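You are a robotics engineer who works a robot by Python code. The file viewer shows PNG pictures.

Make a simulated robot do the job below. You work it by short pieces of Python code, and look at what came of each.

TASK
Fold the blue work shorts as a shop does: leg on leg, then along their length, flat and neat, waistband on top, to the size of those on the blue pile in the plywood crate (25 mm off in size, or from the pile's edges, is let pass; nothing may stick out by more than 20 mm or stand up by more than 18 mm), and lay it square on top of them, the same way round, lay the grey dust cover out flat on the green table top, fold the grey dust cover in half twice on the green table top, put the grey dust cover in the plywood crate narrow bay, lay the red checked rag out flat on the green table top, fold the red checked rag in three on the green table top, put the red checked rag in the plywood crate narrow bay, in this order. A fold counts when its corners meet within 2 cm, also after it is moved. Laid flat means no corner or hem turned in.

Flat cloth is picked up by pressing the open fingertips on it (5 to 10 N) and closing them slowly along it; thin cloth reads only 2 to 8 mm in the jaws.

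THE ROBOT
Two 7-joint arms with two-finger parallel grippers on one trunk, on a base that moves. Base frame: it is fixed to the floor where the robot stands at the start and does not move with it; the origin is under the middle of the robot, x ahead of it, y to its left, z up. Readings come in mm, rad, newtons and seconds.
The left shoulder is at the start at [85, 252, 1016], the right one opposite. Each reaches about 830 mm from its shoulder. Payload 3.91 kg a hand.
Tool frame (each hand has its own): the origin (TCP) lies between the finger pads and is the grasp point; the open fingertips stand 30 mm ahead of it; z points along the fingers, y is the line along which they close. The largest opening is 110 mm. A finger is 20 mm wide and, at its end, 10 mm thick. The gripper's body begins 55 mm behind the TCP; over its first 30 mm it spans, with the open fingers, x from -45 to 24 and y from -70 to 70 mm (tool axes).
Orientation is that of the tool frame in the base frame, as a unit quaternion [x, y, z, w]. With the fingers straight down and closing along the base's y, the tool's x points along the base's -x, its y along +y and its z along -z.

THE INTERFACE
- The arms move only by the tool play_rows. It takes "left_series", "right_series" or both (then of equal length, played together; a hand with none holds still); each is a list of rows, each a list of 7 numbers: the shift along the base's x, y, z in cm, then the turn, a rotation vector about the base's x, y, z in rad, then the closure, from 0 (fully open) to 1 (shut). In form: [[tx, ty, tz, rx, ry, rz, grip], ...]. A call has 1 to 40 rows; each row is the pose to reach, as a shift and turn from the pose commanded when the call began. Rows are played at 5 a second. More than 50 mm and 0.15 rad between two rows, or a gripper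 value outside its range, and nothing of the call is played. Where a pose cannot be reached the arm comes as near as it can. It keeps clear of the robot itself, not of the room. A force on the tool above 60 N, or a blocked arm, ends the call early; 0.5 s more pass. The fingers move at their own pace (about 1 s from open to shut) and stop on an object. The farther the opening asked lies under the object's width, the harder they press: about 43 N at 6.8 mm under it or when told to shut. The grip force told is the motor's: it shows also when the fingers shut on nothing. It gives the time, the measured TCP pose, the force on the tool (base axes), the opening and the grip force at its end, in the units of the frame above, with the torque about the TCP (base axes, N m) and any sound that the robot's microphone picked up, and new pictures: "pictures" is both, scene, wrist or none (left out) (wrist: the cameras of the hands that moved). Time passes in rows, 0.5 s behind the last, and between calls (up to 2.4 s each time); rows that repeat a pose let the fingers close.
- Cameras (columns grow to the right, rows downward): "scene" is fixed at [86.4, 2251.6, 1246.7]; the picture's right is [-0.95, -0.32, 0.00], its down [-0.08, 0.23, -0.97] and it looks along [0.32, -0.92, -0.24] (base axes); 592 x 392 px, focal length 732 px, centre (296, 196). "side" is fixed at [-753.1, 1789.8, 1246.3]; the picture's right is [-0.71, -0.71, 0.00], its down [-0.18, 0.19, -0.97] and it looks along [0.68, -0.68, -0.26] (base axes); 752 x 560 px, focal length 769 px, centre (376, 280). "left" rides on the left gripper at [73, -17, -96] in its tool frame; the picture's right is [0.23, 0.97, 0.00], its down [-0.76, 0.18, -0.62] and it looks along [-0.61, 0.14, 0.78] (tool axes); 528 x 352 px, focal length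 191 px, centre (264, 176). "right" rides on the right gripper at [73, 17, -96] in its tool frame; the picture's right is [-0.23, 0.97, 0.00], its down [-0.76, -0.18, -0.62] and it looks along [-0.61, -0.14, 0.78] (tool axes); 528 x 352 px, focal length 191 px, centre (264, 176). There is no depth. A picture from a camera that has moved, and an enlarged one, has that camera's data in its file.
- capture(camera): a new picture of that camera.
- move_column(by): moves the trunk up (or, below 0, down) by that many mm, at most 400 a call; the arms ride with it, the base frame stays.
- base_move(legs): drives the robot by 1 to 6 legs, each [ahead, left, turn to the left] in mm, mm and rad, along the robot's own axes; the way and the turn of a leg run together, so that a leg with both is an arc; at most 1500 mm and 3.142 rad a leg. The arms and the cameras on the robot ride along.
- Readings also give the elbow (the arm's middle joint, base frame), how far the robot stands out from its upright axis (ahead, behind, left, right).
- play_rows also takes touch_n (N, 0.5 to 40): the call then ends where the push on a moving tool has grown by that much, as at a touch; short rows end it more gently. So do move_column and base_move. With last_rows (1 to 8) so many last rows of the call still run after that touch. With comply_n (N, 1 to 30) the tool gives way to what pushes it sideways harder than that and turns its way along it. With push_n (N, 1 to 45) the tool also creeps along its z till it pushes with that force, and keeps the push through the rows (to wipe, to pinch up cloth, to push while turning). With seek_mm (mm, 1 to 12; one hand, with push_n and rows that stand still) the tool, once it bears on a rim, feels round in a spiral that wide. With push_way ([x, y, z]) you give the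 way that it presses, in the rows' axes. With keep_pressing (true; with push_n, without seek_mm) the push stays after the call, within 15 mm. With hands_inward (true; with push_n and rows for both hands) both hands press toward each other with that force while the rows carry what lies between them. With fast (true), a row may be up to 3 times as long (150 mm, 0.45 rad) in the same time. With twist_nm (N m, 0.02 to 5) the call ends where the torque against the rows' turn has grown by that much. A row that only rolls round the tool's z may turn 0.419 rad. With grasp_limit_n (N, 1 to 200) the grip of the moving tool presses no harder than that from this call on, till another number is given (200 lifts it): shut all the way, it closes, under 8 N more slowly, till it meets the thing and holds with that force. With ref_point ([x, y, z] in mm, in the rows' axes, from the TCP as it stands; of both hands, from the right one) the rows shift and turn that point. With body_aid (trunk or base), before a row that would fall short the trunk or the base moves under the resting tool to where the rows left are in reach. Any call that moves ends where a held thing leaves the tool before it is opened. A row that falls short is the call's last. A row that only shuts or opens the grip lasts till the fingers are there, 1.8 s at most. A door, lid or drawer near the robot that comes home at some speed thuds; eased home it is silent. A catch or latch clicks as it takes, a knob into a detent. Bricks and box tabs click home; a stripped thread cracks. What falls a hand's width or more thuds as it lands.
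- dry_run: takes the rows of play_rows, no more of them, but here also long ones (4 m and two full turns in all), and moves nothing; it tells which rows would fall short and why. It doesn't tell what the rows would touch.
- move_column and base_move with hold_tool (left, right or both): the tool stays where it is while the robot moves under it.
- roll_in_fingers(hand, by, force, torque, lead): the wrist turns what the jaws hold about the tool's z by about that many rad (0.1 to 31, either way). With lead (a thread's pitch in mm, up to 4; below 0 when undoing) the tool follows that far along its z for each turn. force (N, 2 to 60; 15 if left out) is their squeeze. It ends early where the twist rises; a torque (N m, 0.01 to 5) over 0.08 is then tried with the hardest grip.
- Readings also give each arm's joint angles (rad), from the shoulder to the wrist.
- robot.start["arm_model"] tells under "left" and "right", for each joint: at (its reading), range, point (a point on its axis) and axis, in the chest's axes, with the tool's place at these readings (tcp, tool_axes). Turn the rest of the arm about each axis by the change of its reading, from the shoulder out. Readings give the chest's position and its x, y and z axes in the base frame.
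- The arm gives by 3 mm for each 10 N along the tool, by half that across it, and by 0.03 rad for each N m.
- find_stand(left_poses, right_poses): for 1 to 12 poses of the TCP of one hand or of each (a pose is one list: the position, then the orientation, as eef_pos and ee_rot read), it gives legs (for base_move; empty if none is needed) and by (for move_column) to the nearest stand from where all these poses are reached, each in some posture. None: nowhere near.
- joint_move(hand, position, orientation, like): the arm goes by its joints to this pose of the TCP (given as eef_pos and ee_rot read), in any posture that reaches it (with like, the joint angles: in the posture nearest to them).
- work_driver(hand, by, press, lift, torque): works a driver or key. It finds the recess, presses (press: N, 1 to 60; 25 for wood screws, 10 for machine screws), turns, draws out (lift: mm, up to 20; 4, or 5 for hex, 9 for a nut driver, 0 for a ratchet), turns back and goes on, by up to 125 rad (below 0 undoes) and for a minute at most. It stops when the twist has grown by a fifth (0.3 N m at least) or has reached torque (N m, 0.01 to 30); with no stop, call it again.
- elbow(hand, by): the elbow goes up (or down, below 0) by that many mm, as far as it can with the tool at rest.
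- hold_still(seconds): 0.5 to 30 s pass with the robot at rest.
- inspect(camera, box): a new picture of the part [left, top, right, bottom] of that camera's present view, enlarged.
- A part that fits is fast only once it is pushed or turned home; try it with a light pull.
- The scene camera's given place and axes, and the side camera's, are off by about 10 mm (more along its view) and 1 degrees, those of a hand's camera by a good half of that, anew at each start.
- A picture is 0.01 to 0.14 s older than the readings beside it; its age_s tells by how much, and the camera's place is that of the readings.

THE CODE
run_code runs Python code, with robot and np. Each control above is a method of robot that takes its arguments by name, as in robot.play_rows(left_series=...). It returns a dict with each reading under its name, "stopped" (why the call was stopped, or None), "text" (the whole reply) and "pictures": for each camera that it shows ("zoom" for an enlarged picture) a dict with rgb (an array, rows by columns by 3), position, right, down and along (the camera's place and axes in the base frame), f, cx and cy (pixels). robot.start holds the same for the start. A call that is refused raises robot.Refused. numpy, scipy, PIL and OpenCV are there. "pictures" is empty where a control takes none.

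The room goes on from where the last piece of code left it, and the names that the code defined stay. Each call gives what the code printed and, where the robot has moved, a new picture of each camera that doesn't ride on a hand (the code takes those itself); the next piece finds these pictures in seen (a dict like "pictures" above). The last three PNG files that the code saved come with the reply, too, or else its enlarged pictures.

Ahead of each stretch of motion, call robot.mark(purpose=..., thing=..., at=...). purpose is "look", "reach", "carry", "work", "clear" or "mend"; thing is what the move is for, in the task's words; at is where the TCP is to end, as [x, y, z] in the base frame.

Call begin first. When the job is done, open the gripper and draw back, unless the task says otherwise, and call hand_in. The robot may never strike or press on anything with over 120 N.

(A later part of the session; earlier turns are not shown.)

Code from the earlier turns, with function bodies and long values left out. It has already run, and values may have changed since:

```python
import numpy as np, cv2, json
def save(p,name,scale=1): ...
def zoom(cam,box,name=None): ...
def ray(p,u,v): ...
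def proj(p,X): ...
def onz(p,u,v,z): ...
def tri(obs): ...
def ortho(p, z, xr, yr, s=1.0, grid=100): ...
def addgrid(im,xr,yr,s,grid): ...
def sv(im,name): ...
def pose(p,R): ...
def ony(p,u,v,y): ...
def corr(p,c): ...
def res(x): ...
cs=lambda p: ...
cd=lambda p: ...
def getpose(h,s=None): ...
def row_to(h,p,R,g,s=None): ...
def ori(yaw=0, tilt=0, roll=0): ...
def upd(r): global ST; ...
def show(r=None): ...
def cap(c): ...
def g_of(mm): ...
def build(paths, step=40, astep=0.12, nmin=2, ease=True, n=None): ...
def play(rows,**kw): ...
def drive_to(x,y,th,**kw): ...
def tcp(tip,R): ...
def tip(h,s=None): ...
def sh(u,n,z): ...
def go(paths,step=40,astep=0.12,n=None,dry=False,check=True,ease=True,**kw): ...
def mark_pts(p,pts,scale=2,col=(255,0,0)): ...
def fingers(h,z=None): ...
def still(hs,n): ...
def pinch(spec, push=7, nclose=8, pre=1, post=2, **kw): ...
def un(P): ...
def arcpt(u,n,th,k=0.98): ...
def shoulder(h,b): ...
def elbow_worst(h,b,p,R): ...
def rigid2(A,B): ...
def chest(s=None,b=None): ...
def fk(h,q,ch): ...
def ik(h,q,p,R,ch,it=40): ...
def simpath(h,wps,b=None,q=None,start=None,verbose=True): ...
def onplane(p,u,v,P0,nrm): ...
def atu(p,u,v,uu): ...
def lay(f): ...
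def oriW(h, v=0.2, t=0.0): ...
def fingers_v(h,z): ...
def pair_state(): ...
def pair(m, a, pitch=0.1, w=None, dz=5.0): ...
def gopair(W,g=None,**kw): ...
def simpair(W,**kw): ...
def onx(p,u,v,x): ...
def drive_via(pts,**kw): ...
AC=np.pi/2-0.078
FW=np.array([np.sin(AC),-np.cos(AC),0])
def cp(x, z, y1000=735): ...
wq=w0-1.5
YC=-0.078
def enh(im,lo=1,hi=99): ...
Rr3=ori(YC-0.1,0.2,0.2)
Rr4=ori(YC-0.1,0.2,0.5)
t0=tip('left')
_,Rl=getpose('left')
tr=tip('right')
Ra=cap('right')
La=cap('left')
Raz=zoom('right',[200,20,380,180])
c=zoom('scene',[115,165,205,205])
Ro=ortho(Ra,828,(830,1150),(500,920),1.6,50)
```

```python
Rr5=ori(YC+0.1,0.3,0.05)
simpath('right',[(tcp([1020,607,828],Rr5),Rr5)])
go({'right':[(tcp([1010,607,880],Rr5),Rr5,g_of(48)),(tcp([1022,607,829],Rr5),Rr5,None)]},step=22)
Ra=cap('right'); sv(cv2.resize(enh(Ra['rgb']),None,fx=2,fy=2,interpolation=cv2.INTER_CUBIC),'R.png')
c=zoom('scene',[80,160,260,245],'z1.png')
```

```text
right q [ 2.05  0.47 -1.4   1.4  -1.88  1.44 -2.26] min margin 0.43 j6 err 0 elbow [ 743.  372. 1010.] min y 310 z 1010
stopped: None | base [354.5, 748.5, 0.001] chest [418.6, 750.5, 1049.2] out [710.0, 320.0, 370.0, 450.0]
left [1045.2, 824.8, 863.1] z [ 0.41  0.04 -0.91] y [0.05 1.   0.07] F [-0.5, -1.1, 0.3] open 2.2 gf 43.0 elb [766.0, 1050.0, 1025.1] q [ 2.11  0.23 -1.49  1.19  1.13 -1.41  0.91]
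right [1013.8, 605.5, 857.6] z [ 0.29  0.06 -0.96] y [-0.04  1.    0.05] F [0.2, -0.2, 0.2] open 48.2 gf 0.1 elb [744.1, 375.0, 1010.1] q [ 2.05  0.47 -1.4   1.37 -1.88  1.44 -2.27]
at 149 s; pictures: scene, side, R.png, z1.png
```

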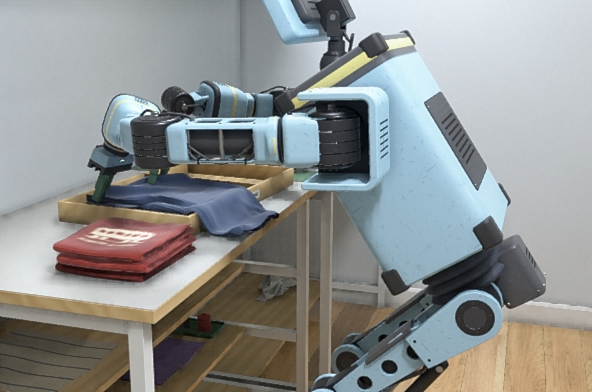

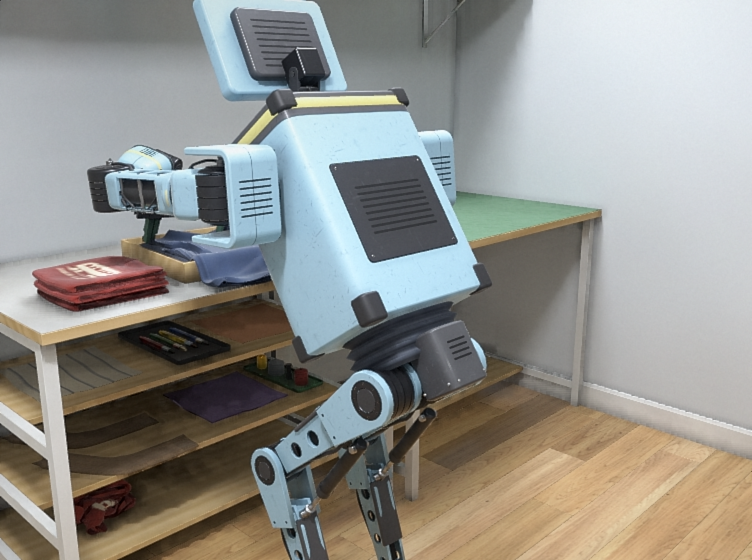

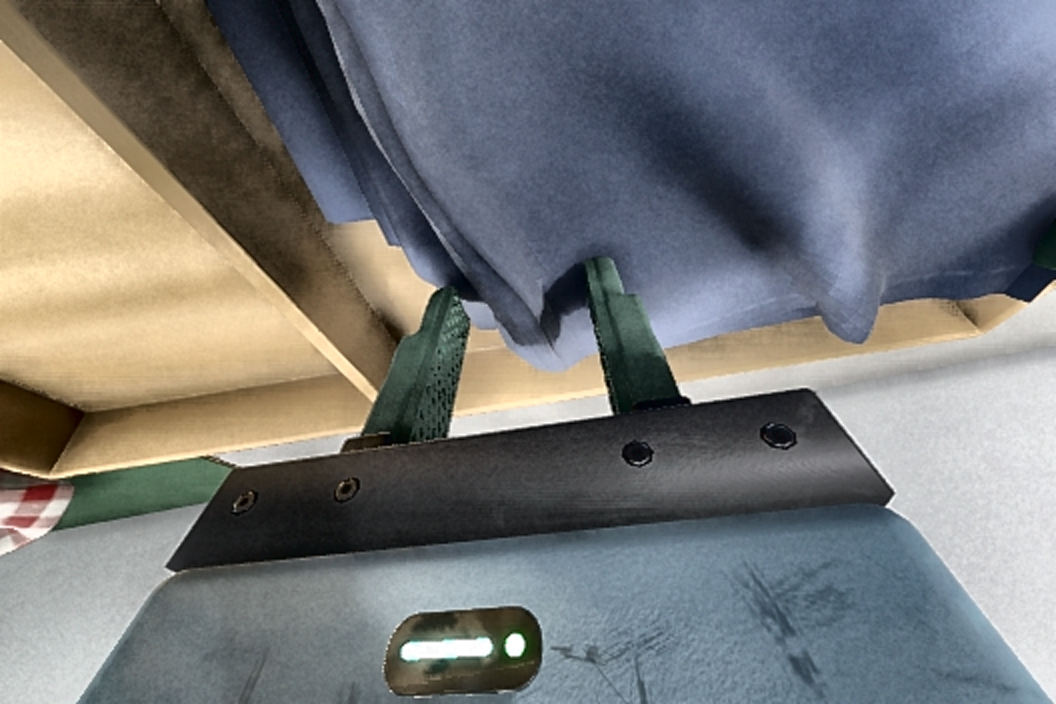

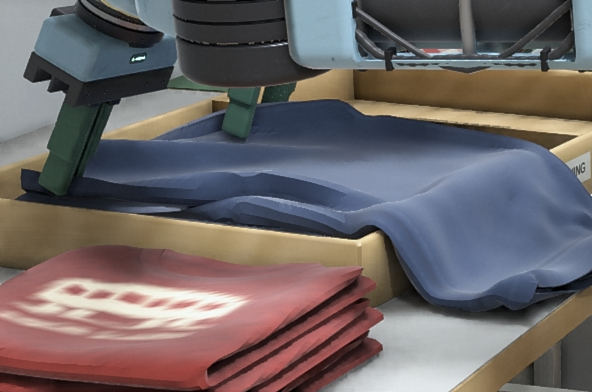

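```python
go({'right':[(tcp([1022,602,828],Rr5),Rr5,1.0)]},n=7)
r=play(still(['right'],2)); show()
Rr6=ori(YC,0.3,0.55)
go({'right':[(tcp([1025,592,838],ori(YC+0.05,0.3,0.3)),ori(YC+0.05,0.3,0.3),None),(tcp([1028,578,833],Rr6),Rr6,None)]},step=6,astep=0.08)
Ra=cap('right'); sv(cv2.resize(enh(Ra['rgb']),None,fx=2,fy=2,interpolation=cv2.INTER_CUBIC),'R.png')
La=cap('left'); save(La,'L.png',2)
c=zoom('scene',[80,160,260,245],'z1.png')
```

```text
stopped: None | base [354.5, 748.5, 0.001] chest [418.5, 750.6, 1049.2] out [710.0, 320.0, 370.0, 450.0]
left [1045.1, 824.9, 863.1] z [ 0.41  0.04 -0.91] y [0.05 1.   0.07] F [-0.4, -1.1, 0.3] open 2.2 gf 43.1 elb [766.0, 1050.0, 1025.1] q [ 2.11  0.23 -1.49  1.19  1.13 -1.41  0.91]
right [1013.1, 601.0, 858.1] z [ 0.3   0.05 -0.95] y [-0.04  1.    0.04] F [0.6, 1.2, 2.9] open 2.9 gf 43.0 elb [741.8, 370.8, 1010.9] q [ 2.05  0.48 -1.4   1.39 -1.88  1.44 -2.27]
stopped: None | base [354.5, 748.5, 0.001] chest [418.4, 750.6, 1049.2] out [710.0, 320.0, 370.0, 450.0]
left [1045.1, 824.9, 863.1] z [ 0.41  0.04 -0.91] y [0.05 1.   0.07] F [-0.5, -1.0, 0.3] open 2.2 gf 42.7 elb [766.0, 1050.0, 1025.1] q [ 2.11  0.23 -1.49  1.19  1.13 -1.41  0.91]
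right [1013.1, 601.0, 858.1] z [ 0.3   0.06 -0.95] y [-0.04  1.    0.05] F [0.6, 1.2, 2.9] open 2.9 gf 43.0 elb [741.9, 371.0, 1010.1] q [ 2.05  0.48 -1.4   1.39 -1.88  1.44 -2.27]
stopped: None | base [354.5, 748.5, 0.001] chest [418.5, 750.4, 1049.2] out [710.0, 320.0, 370.0, 520.0]
left [1044.6, 822.2, 863.6] z [ 0.41  0.03 -0.91] y [0.05 1.   0.06] F [-0.5, -6.5, -0.1] open 2.2 gf 43.2 elb [765.8, 1050.1, 1024.0] q [ 2.11  0.23 -1.49  1.19  1.14 -1.4   0.91]
right [1018.1, 564.8, 855.7] z [ 0.29  0.51 -0.81] y [-0.09  0.86  0.51] F [-0.1, 6.8, 0.2] open 2.9 gf 42.8 elb [701.9, 310.1, 968.1] q [ 1.86  0.68 -1.16  1.39 -1.58  1.16 -2.55]
at 155 s; pictures: scene, side, R.png, L.png, z1.png
```

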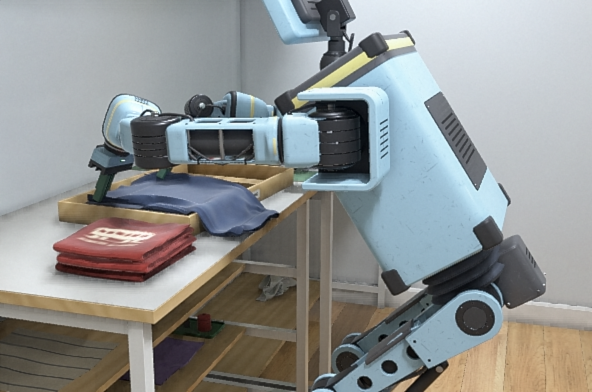

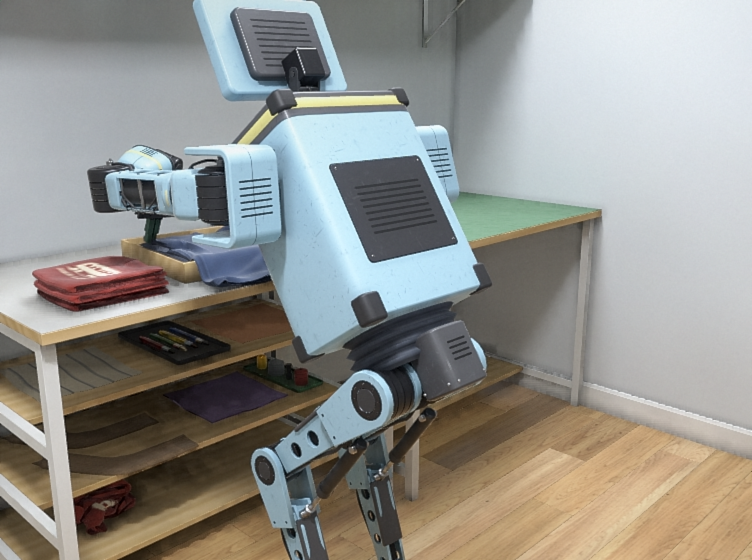

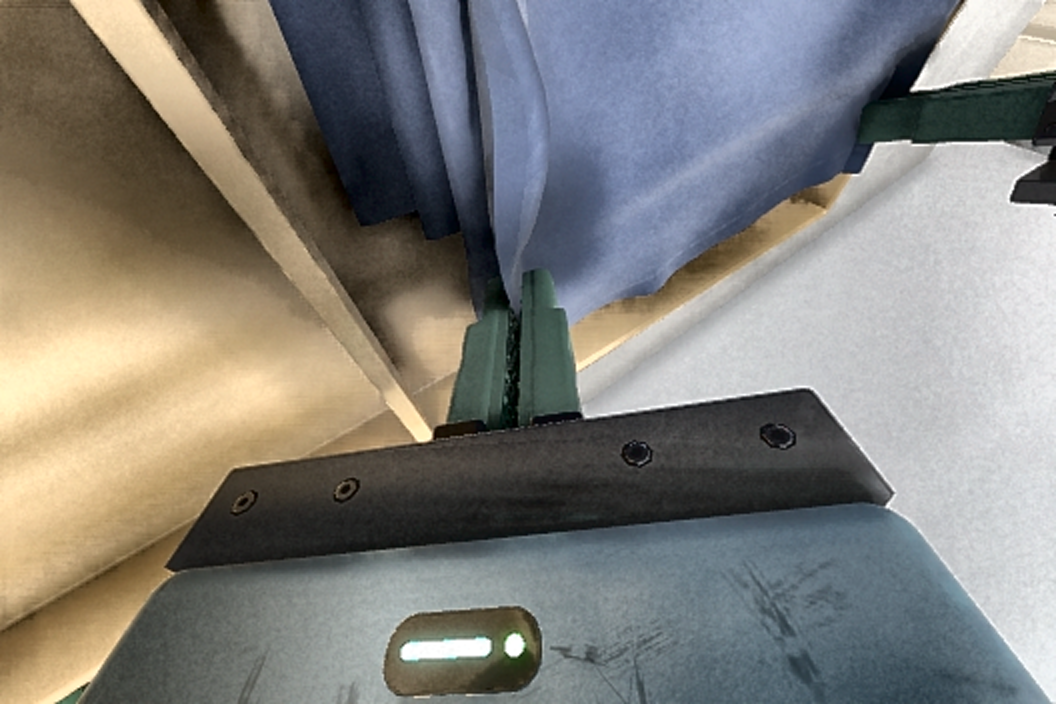

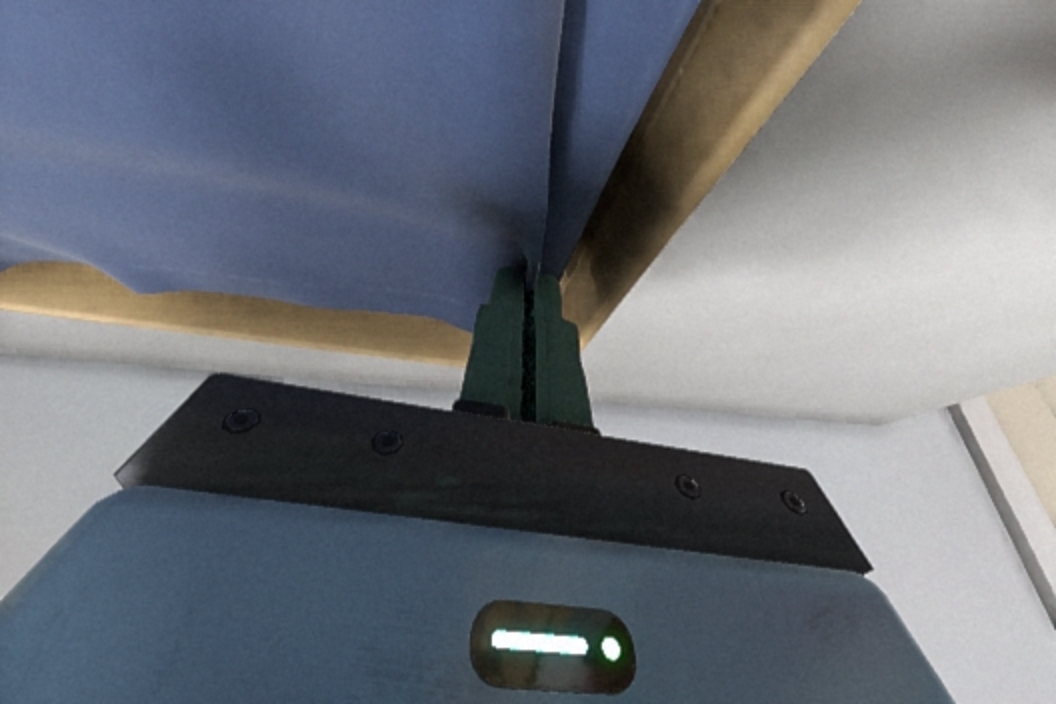

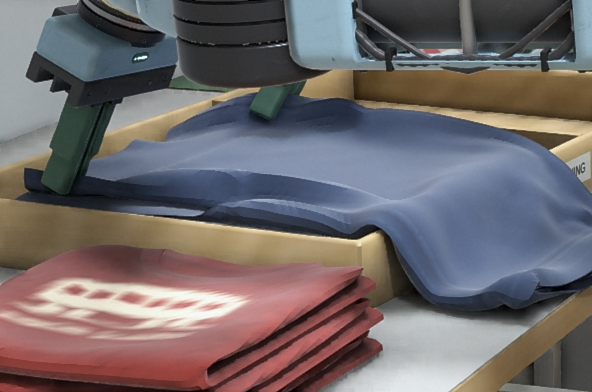

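```python
t0=tip('left'); _,Rl=getpose('left'); tr=tip('right'); _,Rr=getpose('right')
go({'left':[(tcp(t0+[0,0,3],Rl),Rl,g_of(24))],'right':[(tcp(tr+[0,3,1],Rr),Rr,g_of(26))]},n=3)
RLv=ori(-0.5,0.15); RRv=ori(-0.5,0.1,0.1)
go({'left':[(tcp(t0+[-15,3,45],Rl),Rl,g_of(40)),(np.array([900,850,1030.]),RLv,g_of(62))],'right':[(tcp(tr+[-10,-22,40],Rr),Rr,g_of(40)),(np.array([870,600,1030.]),RRv,g_of(62))]},step=35)
La=zoom('left',[110,0,420,215]);Ra=zoom('right',[130,0,450,215])
sv(cv2.resize(enh(Ra['rgb']),None,fx=2,fy=2,interpolation=cv2.INTER_CUBIC),'R.png'); sv(cv2.resize(enh(La['rgb']),None,fx=2,fy=2,interpolation=cv2.INTER_CUBIC),'L.png')
c=zoom('scene',[80,160,280,250],'z1.png')
```

```text
stopped: None | base [354.5, 748.5, 0.001] chest [418.6, 750.4, 1049.2] out [710.0, 320.0, 370.0, 520.0]
left [1045.5, 824.7, 865.8] z [ 0.41  0.04 -0.91] y [0.05 1.   0.07] F [0.2, -0.3, 0.3] open 23.8 gf 0.1 elb [766.1, 1049.0, 1025.9] q [ 2.11  0.23 -1.49  1.19  1.13 -1.42  0.91]
right [1018.9, 564.8, 856.6] z [ 0.29  0.5  -0.82] y [-0.09  0.86  0.5 ] F [0.3, -0.1, 0.0] open 25.9 gf 0.0 elb [703.1, 310.9, 968.9] q [ 1.86  0.68 -1.17  1.39 -1.59  1.17 -2.54]
stopped: None | base [354.5, 748.5, 0.001] chest [418.4, 750.7, 1048.9] out [590.0, 320.0, 440.0, 490.0]
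left [899.2, 850.5, 1030.7] z [ 0.13 -0.06 -0.99] y [0.48 0.88 0.01] F [0.4, -0.3, 0.1] open 63.0 gf 0.1 elb [739.0, 1119.0, 1113.0] q [ 2.38  0.45 -1.33  1.57  1.68 -1.79  0.66]
right [869.6, 600.8, 1030.1] z [ 0.14  0.04 -0.99] y [0.47 0.88 0.1 ] F [0.2, 0.1, 0.1] open 62.6 gf 0.0 elb [713.0, 331.9, 1119.1] q [ 2.42  0.61 -1.37  1.75 -1.4   1.79 -1.47]
at 162 s; pictures: scene, side, R.png, L.png, z1.png
```

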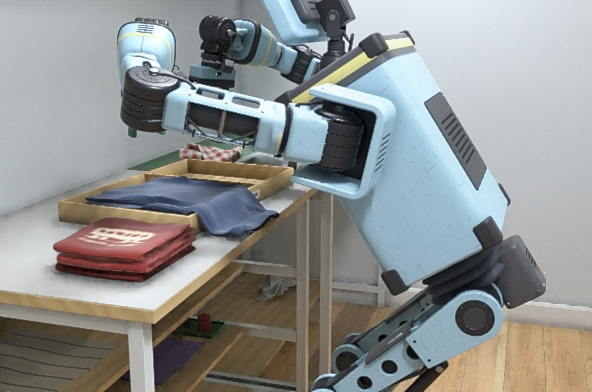

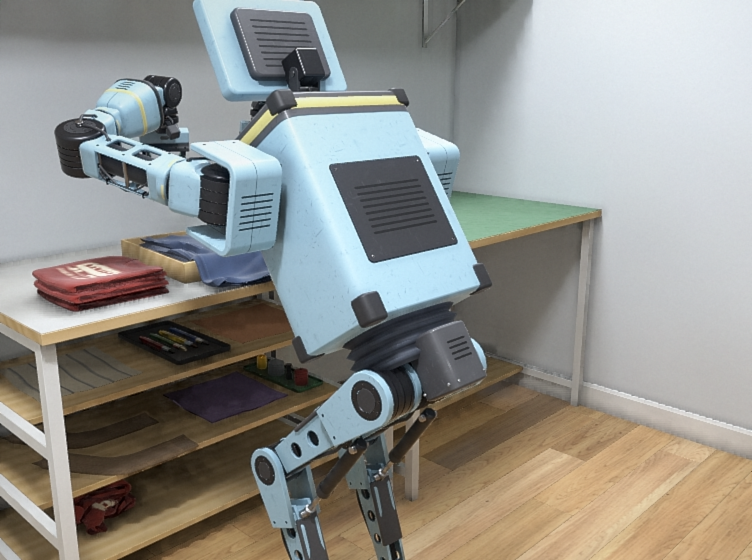

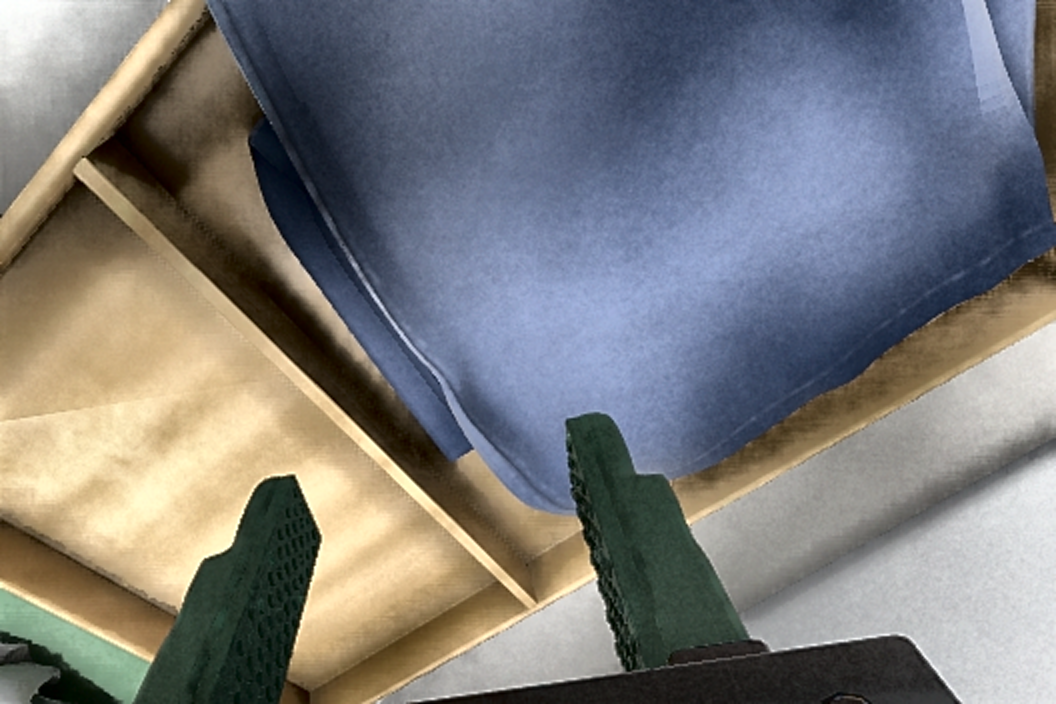

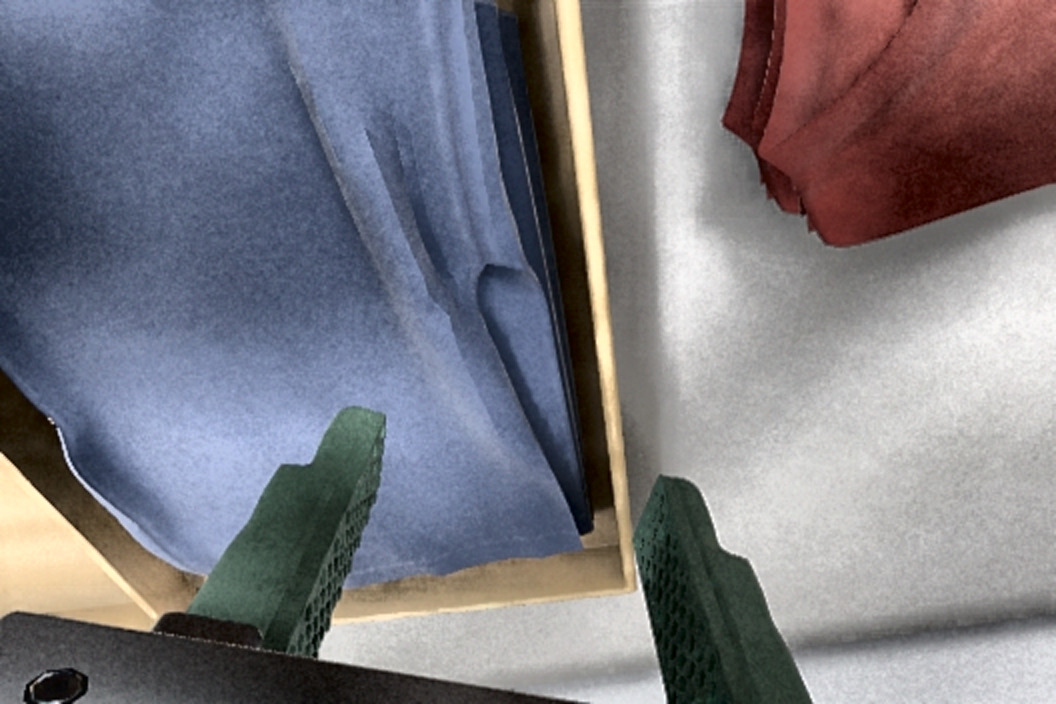

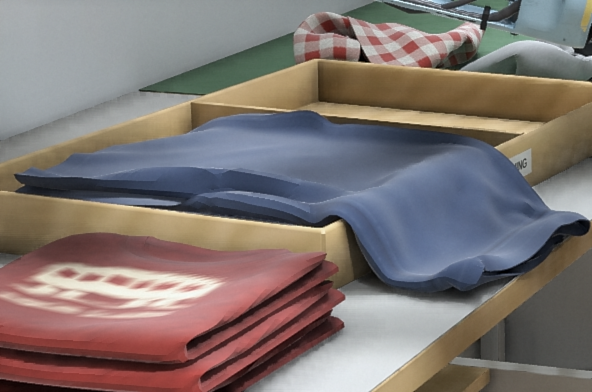

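```python
sv(np.hstack([ortho(La,822,(780,1180),(470,950),1.2,50),ortho(Ra,822,(780,1180),(470,950),1.2,50)]),'o1.png')
Wh=[pair(cp(705,905,762),AC,0.1,wq+30)]
Wl=[pair(cp(680,795,762),AC,0.15,wq)]
simpair(Wh);simpair(Wh+Wl); gopair(Wh+Wl,g=g_of(62),dry=True)
```

```text
left q [ 2.21  0.64 -1.29  2.37  1.73 -1.72  0.12] min margin 0.14 j4 err 0 elbow [ 719. 1178. 1062.] min y 1133 z 1062
right q [ 2.31  0.6  -1.43  2.4  -1.5   1.36  0.31] min margin 0.11 j4 err 0 elbow [ 722.  336. 1087.] min y 321 z 1087
left q [ 2.01  0.6  -1.53  2.51  1.3  -1.63  0.26] min margin 0.01 j4 err 0 elbow [ 724. 1165.  996.] min y 1133 z 996
right q [ 2.12  0.49 -1.69  2.49 -1.98  1.31  0.51] min margin 0.02 j4 err 0 elbow [ 741.  367. 1022.] min y 321 z 1022
DRY 15 every row is in reach
at 162 s; pictures: scene, side, o1.png
```

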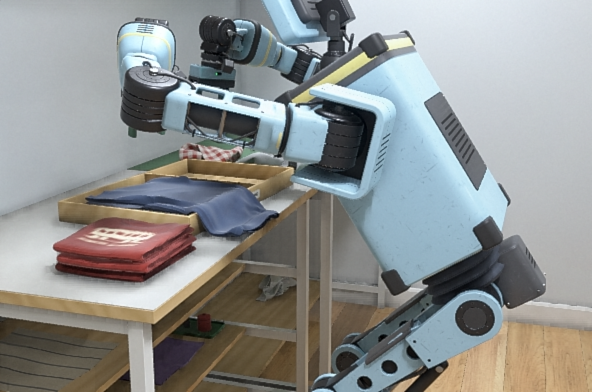

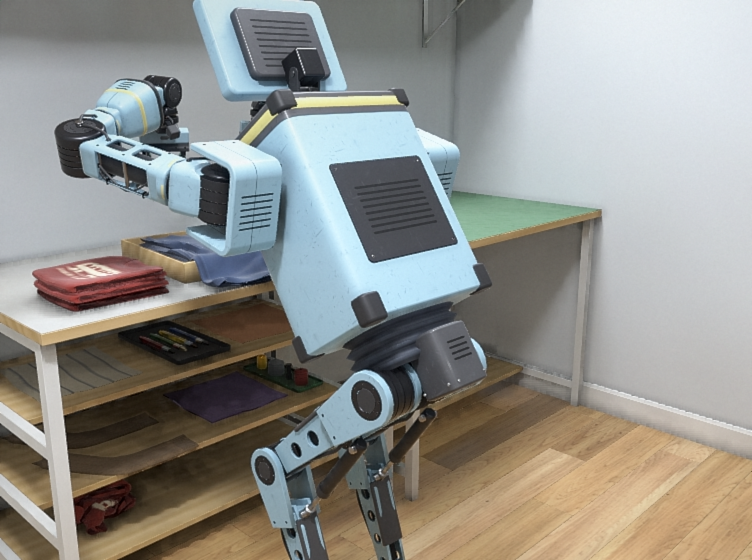

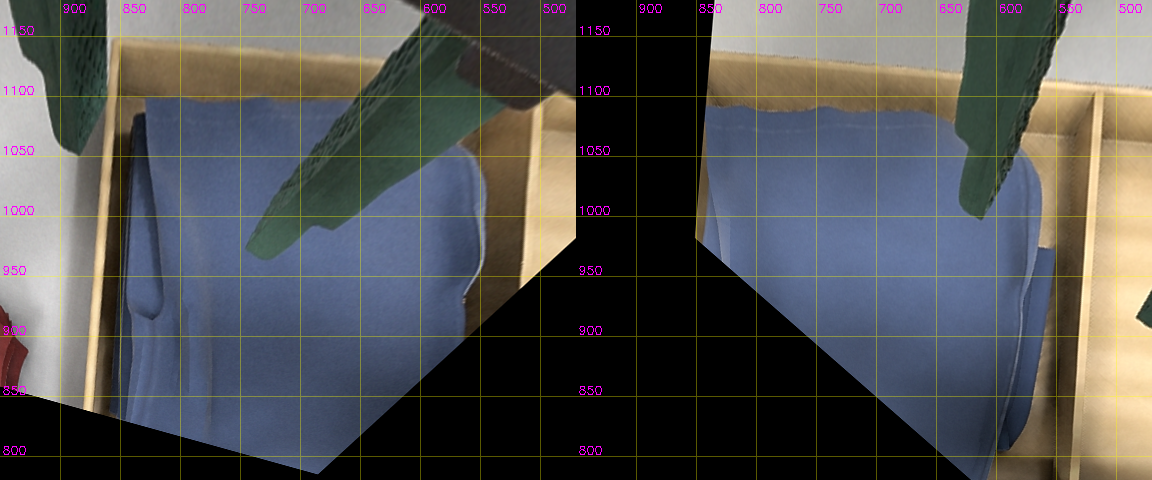

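```python
robot.mark(purpose='reach',thing='blue work shorts',at=[690,785,820])
drive_to(285,765,0)
Wh=[pair(cp(690,880,762),AC,0.1,wq+10)]
gopair(Wh,g=g_of(62))
La=cap('left');Ra=cap('right')
sv(mark_pts(La,fingers_v('left',790)),'L.png'); sv(mark_pts(Ra,fingers_v('right',790)),'R.png')
c=zoom('scene',[180,180,300,250],'z1.png')
```

```text
stopped: None | base [282.1, 766.5, -0.006] chest [349.6, 767.0, 1048.7] out [590.0, 320.0, 440.0, 490.0]
left [830.9, 865.5, 1030.0] z [ 0.13 -0.07 -0.99] y [0.48 0.88 0.  ] F [0.1, 0.0, -0.2] open 63.0 gf 0.0 elb [671.0, 1135.1, 1112.0] q [ 2.38  0.45 -1.33  1.57  1.68 -1.79  0.66]
right [800.9, 616.1, 1029.4] z [ 0.14  0.04 -0.99] y [0.47 0.88 0.1 ] F [0.2, -0.2, -0.2] open 62.6 gf 0.0 elb [643.1, 346.8, 1117.9] q [ 2.42  0.61 -1.37  1.75 -1.4   1.78 -1.47]
stopped: None | base [281.8, 766.5, -0.006] chest [349.0, 767.0, 1048.3] out [460.0, 320.0, 470.0, 490.0]
left [691.5, 857.9, 912.5] z [ 0.1  -0.06 -0.99] y [ 0.99 -0.06  0.1 ] F [0.1, -0.6, 0.4] open 63.0 gf 0.0 elb [663.1, 1171.9, 1046.2] q [ 2.17  0.57 -1.36  2.19  1.6  -1.69 -0.01]
right [680.6, 706.8, 906.4] z [ 0.11  0.3  -0.95] y [ 0.99 -0.05  0.1 ] F [0.3, -0.1, -0.2] open 62.6 gf 0.0 elb [651.1, 343.1, 1055.0] q [ 2.21  0.62 -1.45  2.26 -1.58  1.37  0.12]
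at 166 s; pictures: scene, side, L.png, R.png, z1.png
```

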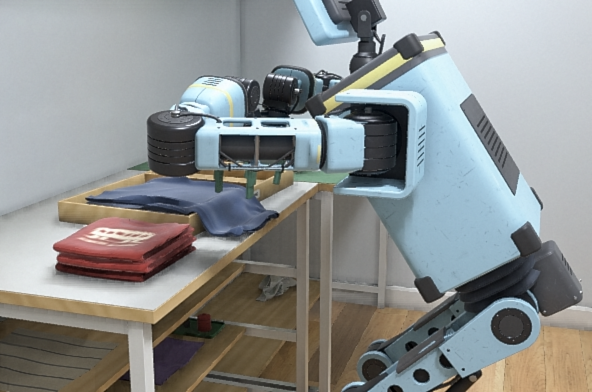

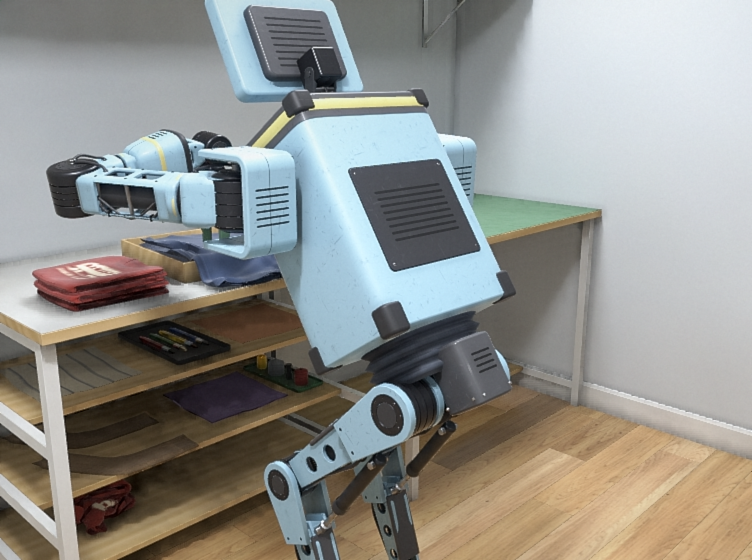

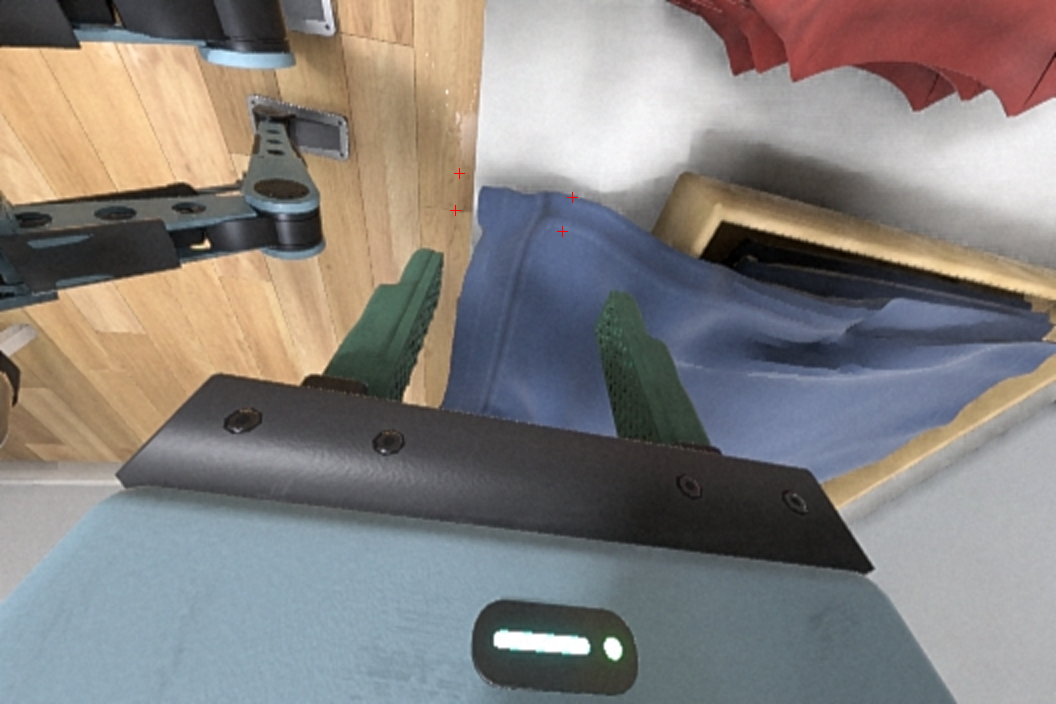

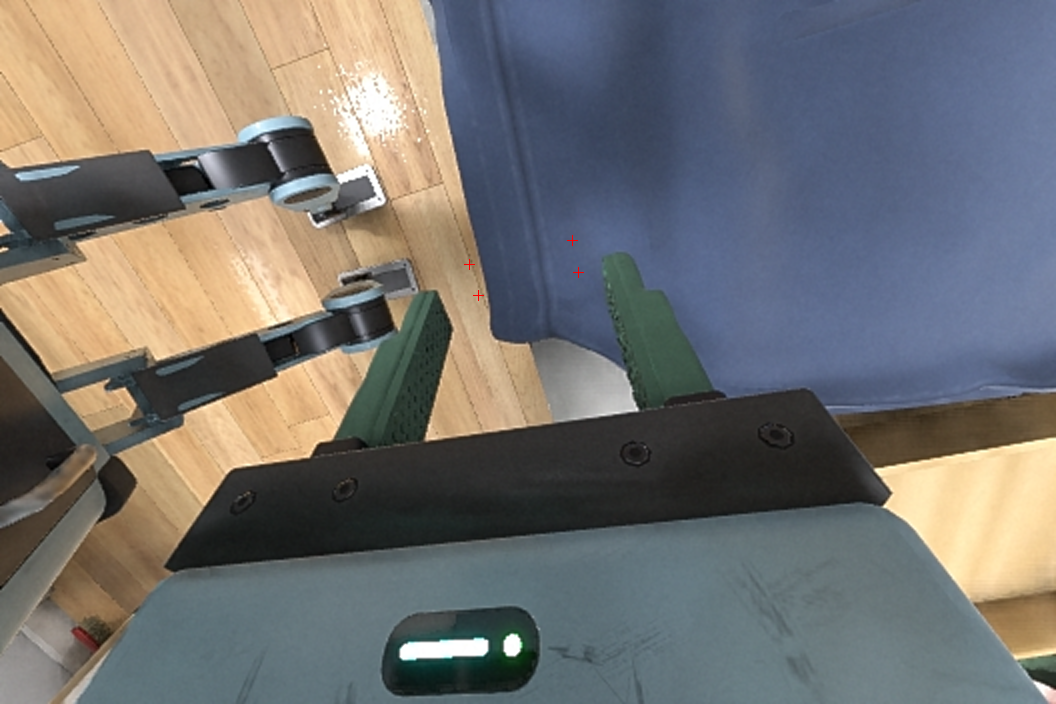

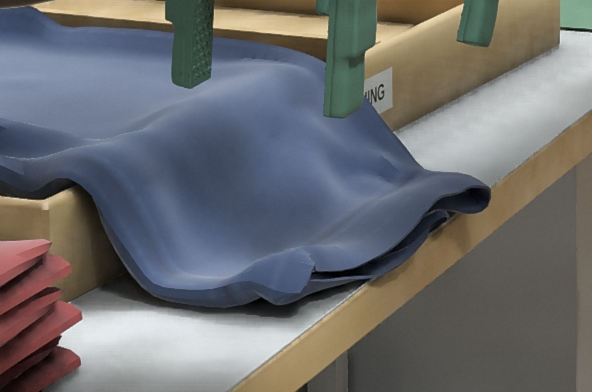

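```python
print('centre corner',tri([(La,481/2,187/2),(cs(c),283,302)]),onz(La,481/2,187/2,795))
print('seam corner',tri([(Ra,497/2,340/2),(cs(c),489,197)]),onz(Ra,497/2,340/2,800))
for y in (690,710,730): print('bottom corner',ony(cs(c),448,214,y))
print('table edge',onz(La,480/2,100/2,783),onz(Ra,545/2,400/2,777))
c2=zoom('scene',[225,205,290,245]); sv(cv2.resize(enh(c2['rgb']),None,fx=1.6,fy=1.6,interpolation=cv2.INTER_CUBIC),'z1.png')
d2=zoom('side',[190,250,290,300]); sv(enh(d2['rgb']),'z2.png')
sv(np.hstack([ortho(La,792,(620,850),(630,920),2,50),ortho(Ra,798,(620,850),(630,920),2,50)]),'o1.png')
```

```text
centre corner (array([678.6, 864.7, 790.5]), [3.4, 3.4]) [675.42  864.728 795.   ]
seam corner (array([653.8, 677.1, 791.4]), [1.2, 1.2]) [656.232 680.242 800.   ]
bottom corner [668.988 690.    785.163]
bottom corner [661.699 710.    791.052]
bottom corner [654.41  730.    796.941]
table edge [671.553 901.225 783.   ] [672.354 620.69  777.   ]
at 166 s; pictures: z1.png, z2.png, o1.png
```

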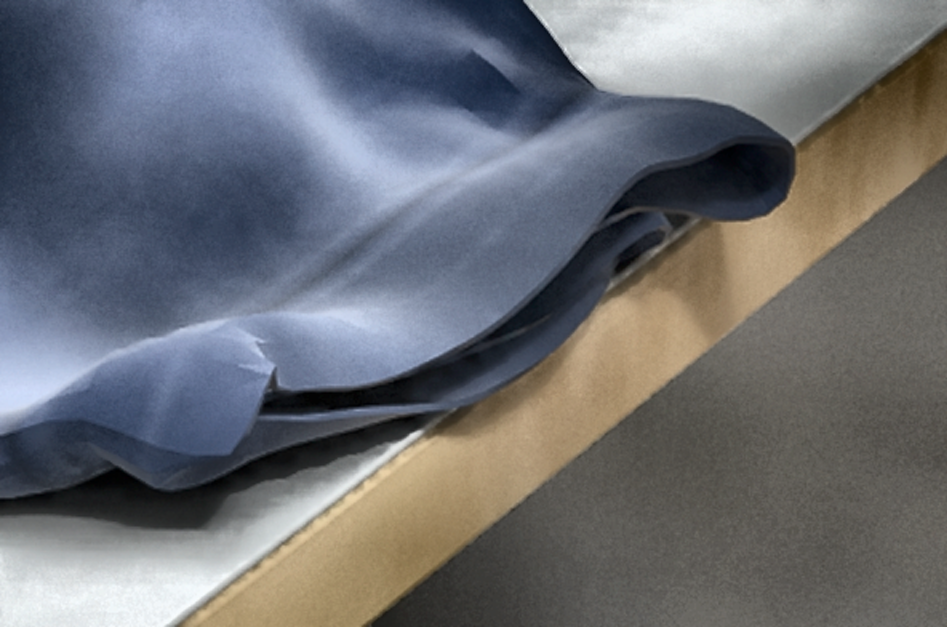

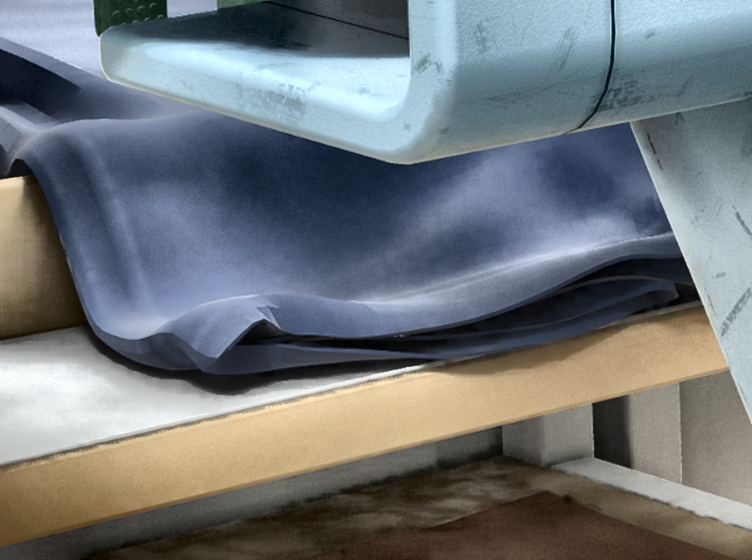

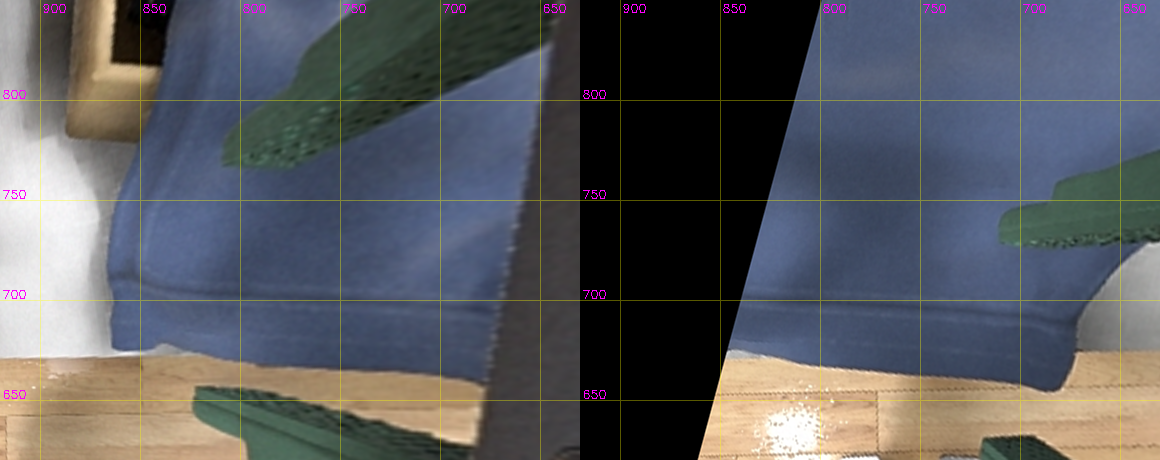

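```python
Wl=[pair(np.array([685,772,835.]),AC,0.08,132),pair(np.array([685,772,794.]),AC,0.08,132)]
gopair(Wl,step=20)
r=play(still(['left','right'],4),push_n=6,push_way=[0,0,-1]); show(); print(tip('left'),tip('right'))
La=cap('left');Ra=cap('right'); save(La,'L.png',2); save(Ra,'R.png',2)
c2=zoom('scene',[205,195,290,245],'z1.png')
```

```text
stopped: None | base [281.8, 766.5, -0.006] chest [348.9, 767.1, 1048.7] out [460.0, 320.0, 460.0, 500.0]
left [688.1, 840.0, 826.6] z [ 0.08 -0.06 -1.  ] y [ 1.   -0.05  0.08] F [0.3, -0.6, 0.0] open 63.0 gf 0.1 elb [666.9, 1160.0, 1000.0] q [ 2.03  0.53 -1.51  2.18  1.39 -1.58  0.02]
right [677.3, 697.5, 819.6] z [ 0.09  0.29 -0.95] y [ 1.   -0.05  0.08] F [0.3, -0.2, 0.2] open 62.6 gf 0.0 elb [643.9, 334.1, 1007.1] q [ 2.05  0.66 -1.59  2.28 -1.8   1.27  0.1 ]
stopped: None | base [281.8, 766.5, -0.006] chest [348.9, 767.1, 1048.7] out [460.0, 320.0, 460.0, 500.0]
left [688.3, 839.8, 817.3] z [ 0.08 -0.06 -1.  ] y [ 1.   -0.05  0.08] F [0.1, 0.0, 1.0] open 63.0 gf 0.0 elb [666.0, 1160.2, 995.0] q [ 2.01  0.53 -1.52  2.18  1.37 -1.57  0.02]
right [677.3, 697.6, 812.1] z [ 0.09  0.29 -0.95] y [ 1.   -0.05  0.08] F [0.1, -0.2, 1.9] open 62.6 gf 0.0 elb [643.1, 333.8, 1002.2] q [ 2.04  0.66 -1.6   2.27 -1.82  1.26  0.1 ]
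[690.668 837.998 787.448] [680.081 706.426 783.563]
at 169 s; pictures: scene, side, L.png, R.png, z1.png
```

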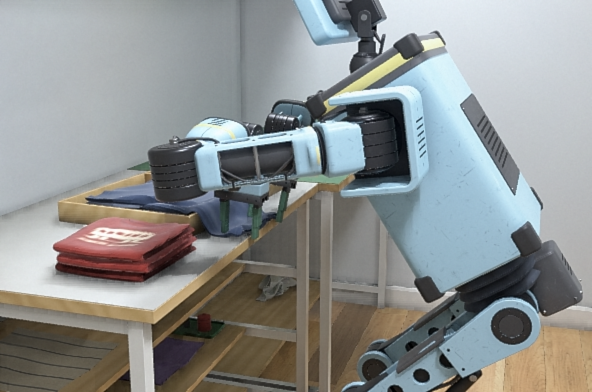

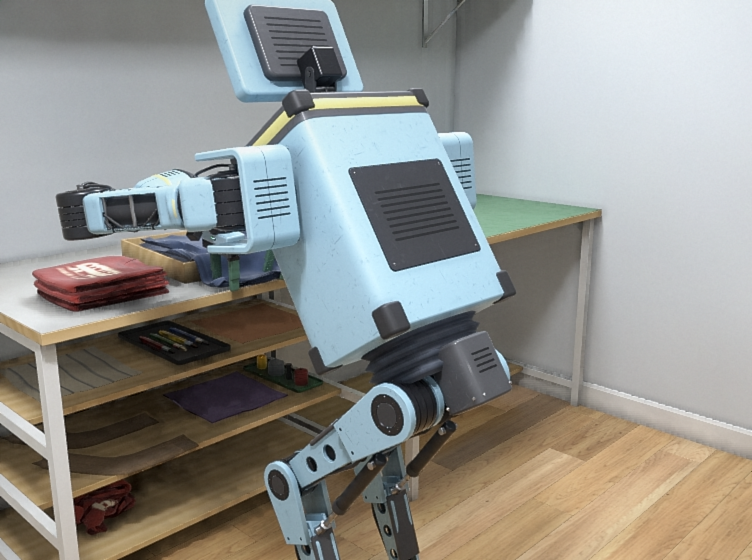

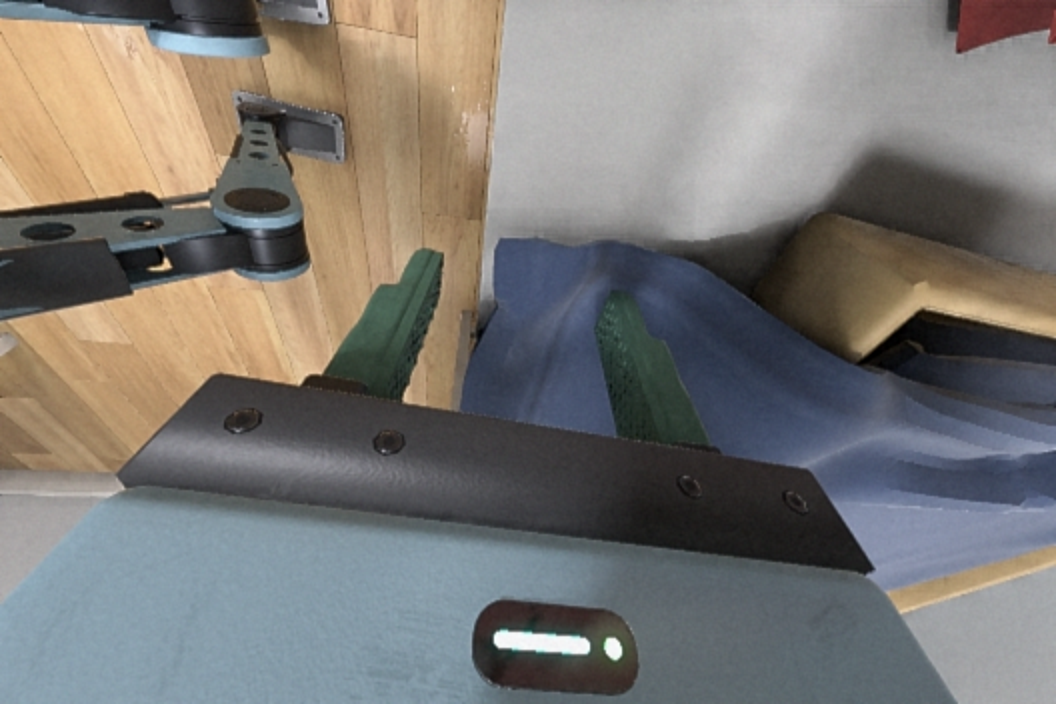

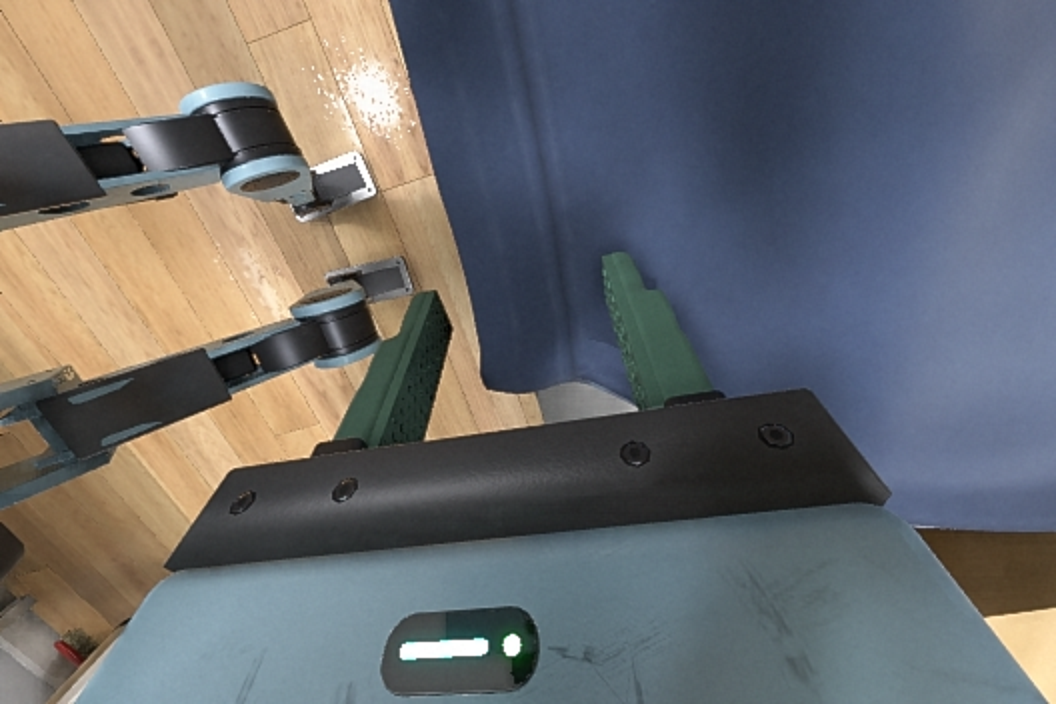

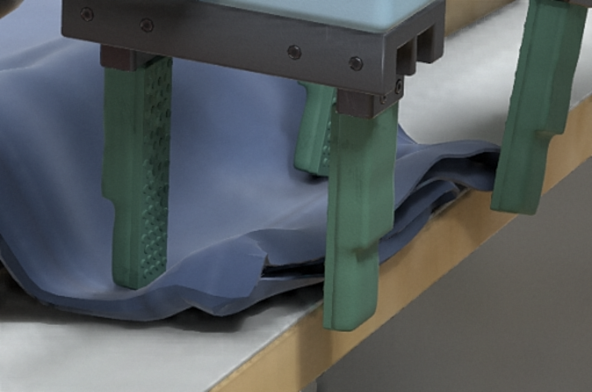

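```python
r=pinch({'left':FW*24,'right':FW*22},push=5,nclose=10,pre=2,post=3,push_way=[0,0,-1])
print(tip('left'),tip('right'))
La=zoom('left',[170,70,370,230]);Ra=zoom('right',[160,70,360,230]); save(La,'L.png',2); save(Ra,'R.png',2)
c2=zoom('scene',[195,190,290,245],'z1.png')
```

```text
stopped: None | base [281.8, 766.5, -0.006] chest [348.2, 767.0, 1048.9] out [480.0, 320.0, 450.0, 500.0]
left [711.0, 837.1, 818.1] z [ 0.08 -0.06 -0.99] y [ 1.   -0.05  0.08] F [-2.1, -0.5, 5.0] open 7.6 gf 16.9 elb [667.9, 1155.9, 995.9] q [ 2.01  0.52 -1.52  2.09  1.38 -1.56 -0.05]
right [697.9, 696.4, 813.3] z [ 0.09  0.3  -0.95] y [ 1.   -0.06  0.08] F [-1.4, 0.7, 4.5] open 8.3 gf 12.7 elb [643.0, 333.9, 1003.0] q [ 2.04  0.66 -1.59  2.21 -1.79  1.25  0.03]
[713.365 835.214 788.253] [700.69  705.309 784.79 ]
at 172 s; pictures: scene, side, L.png, R.png, z1.png
```

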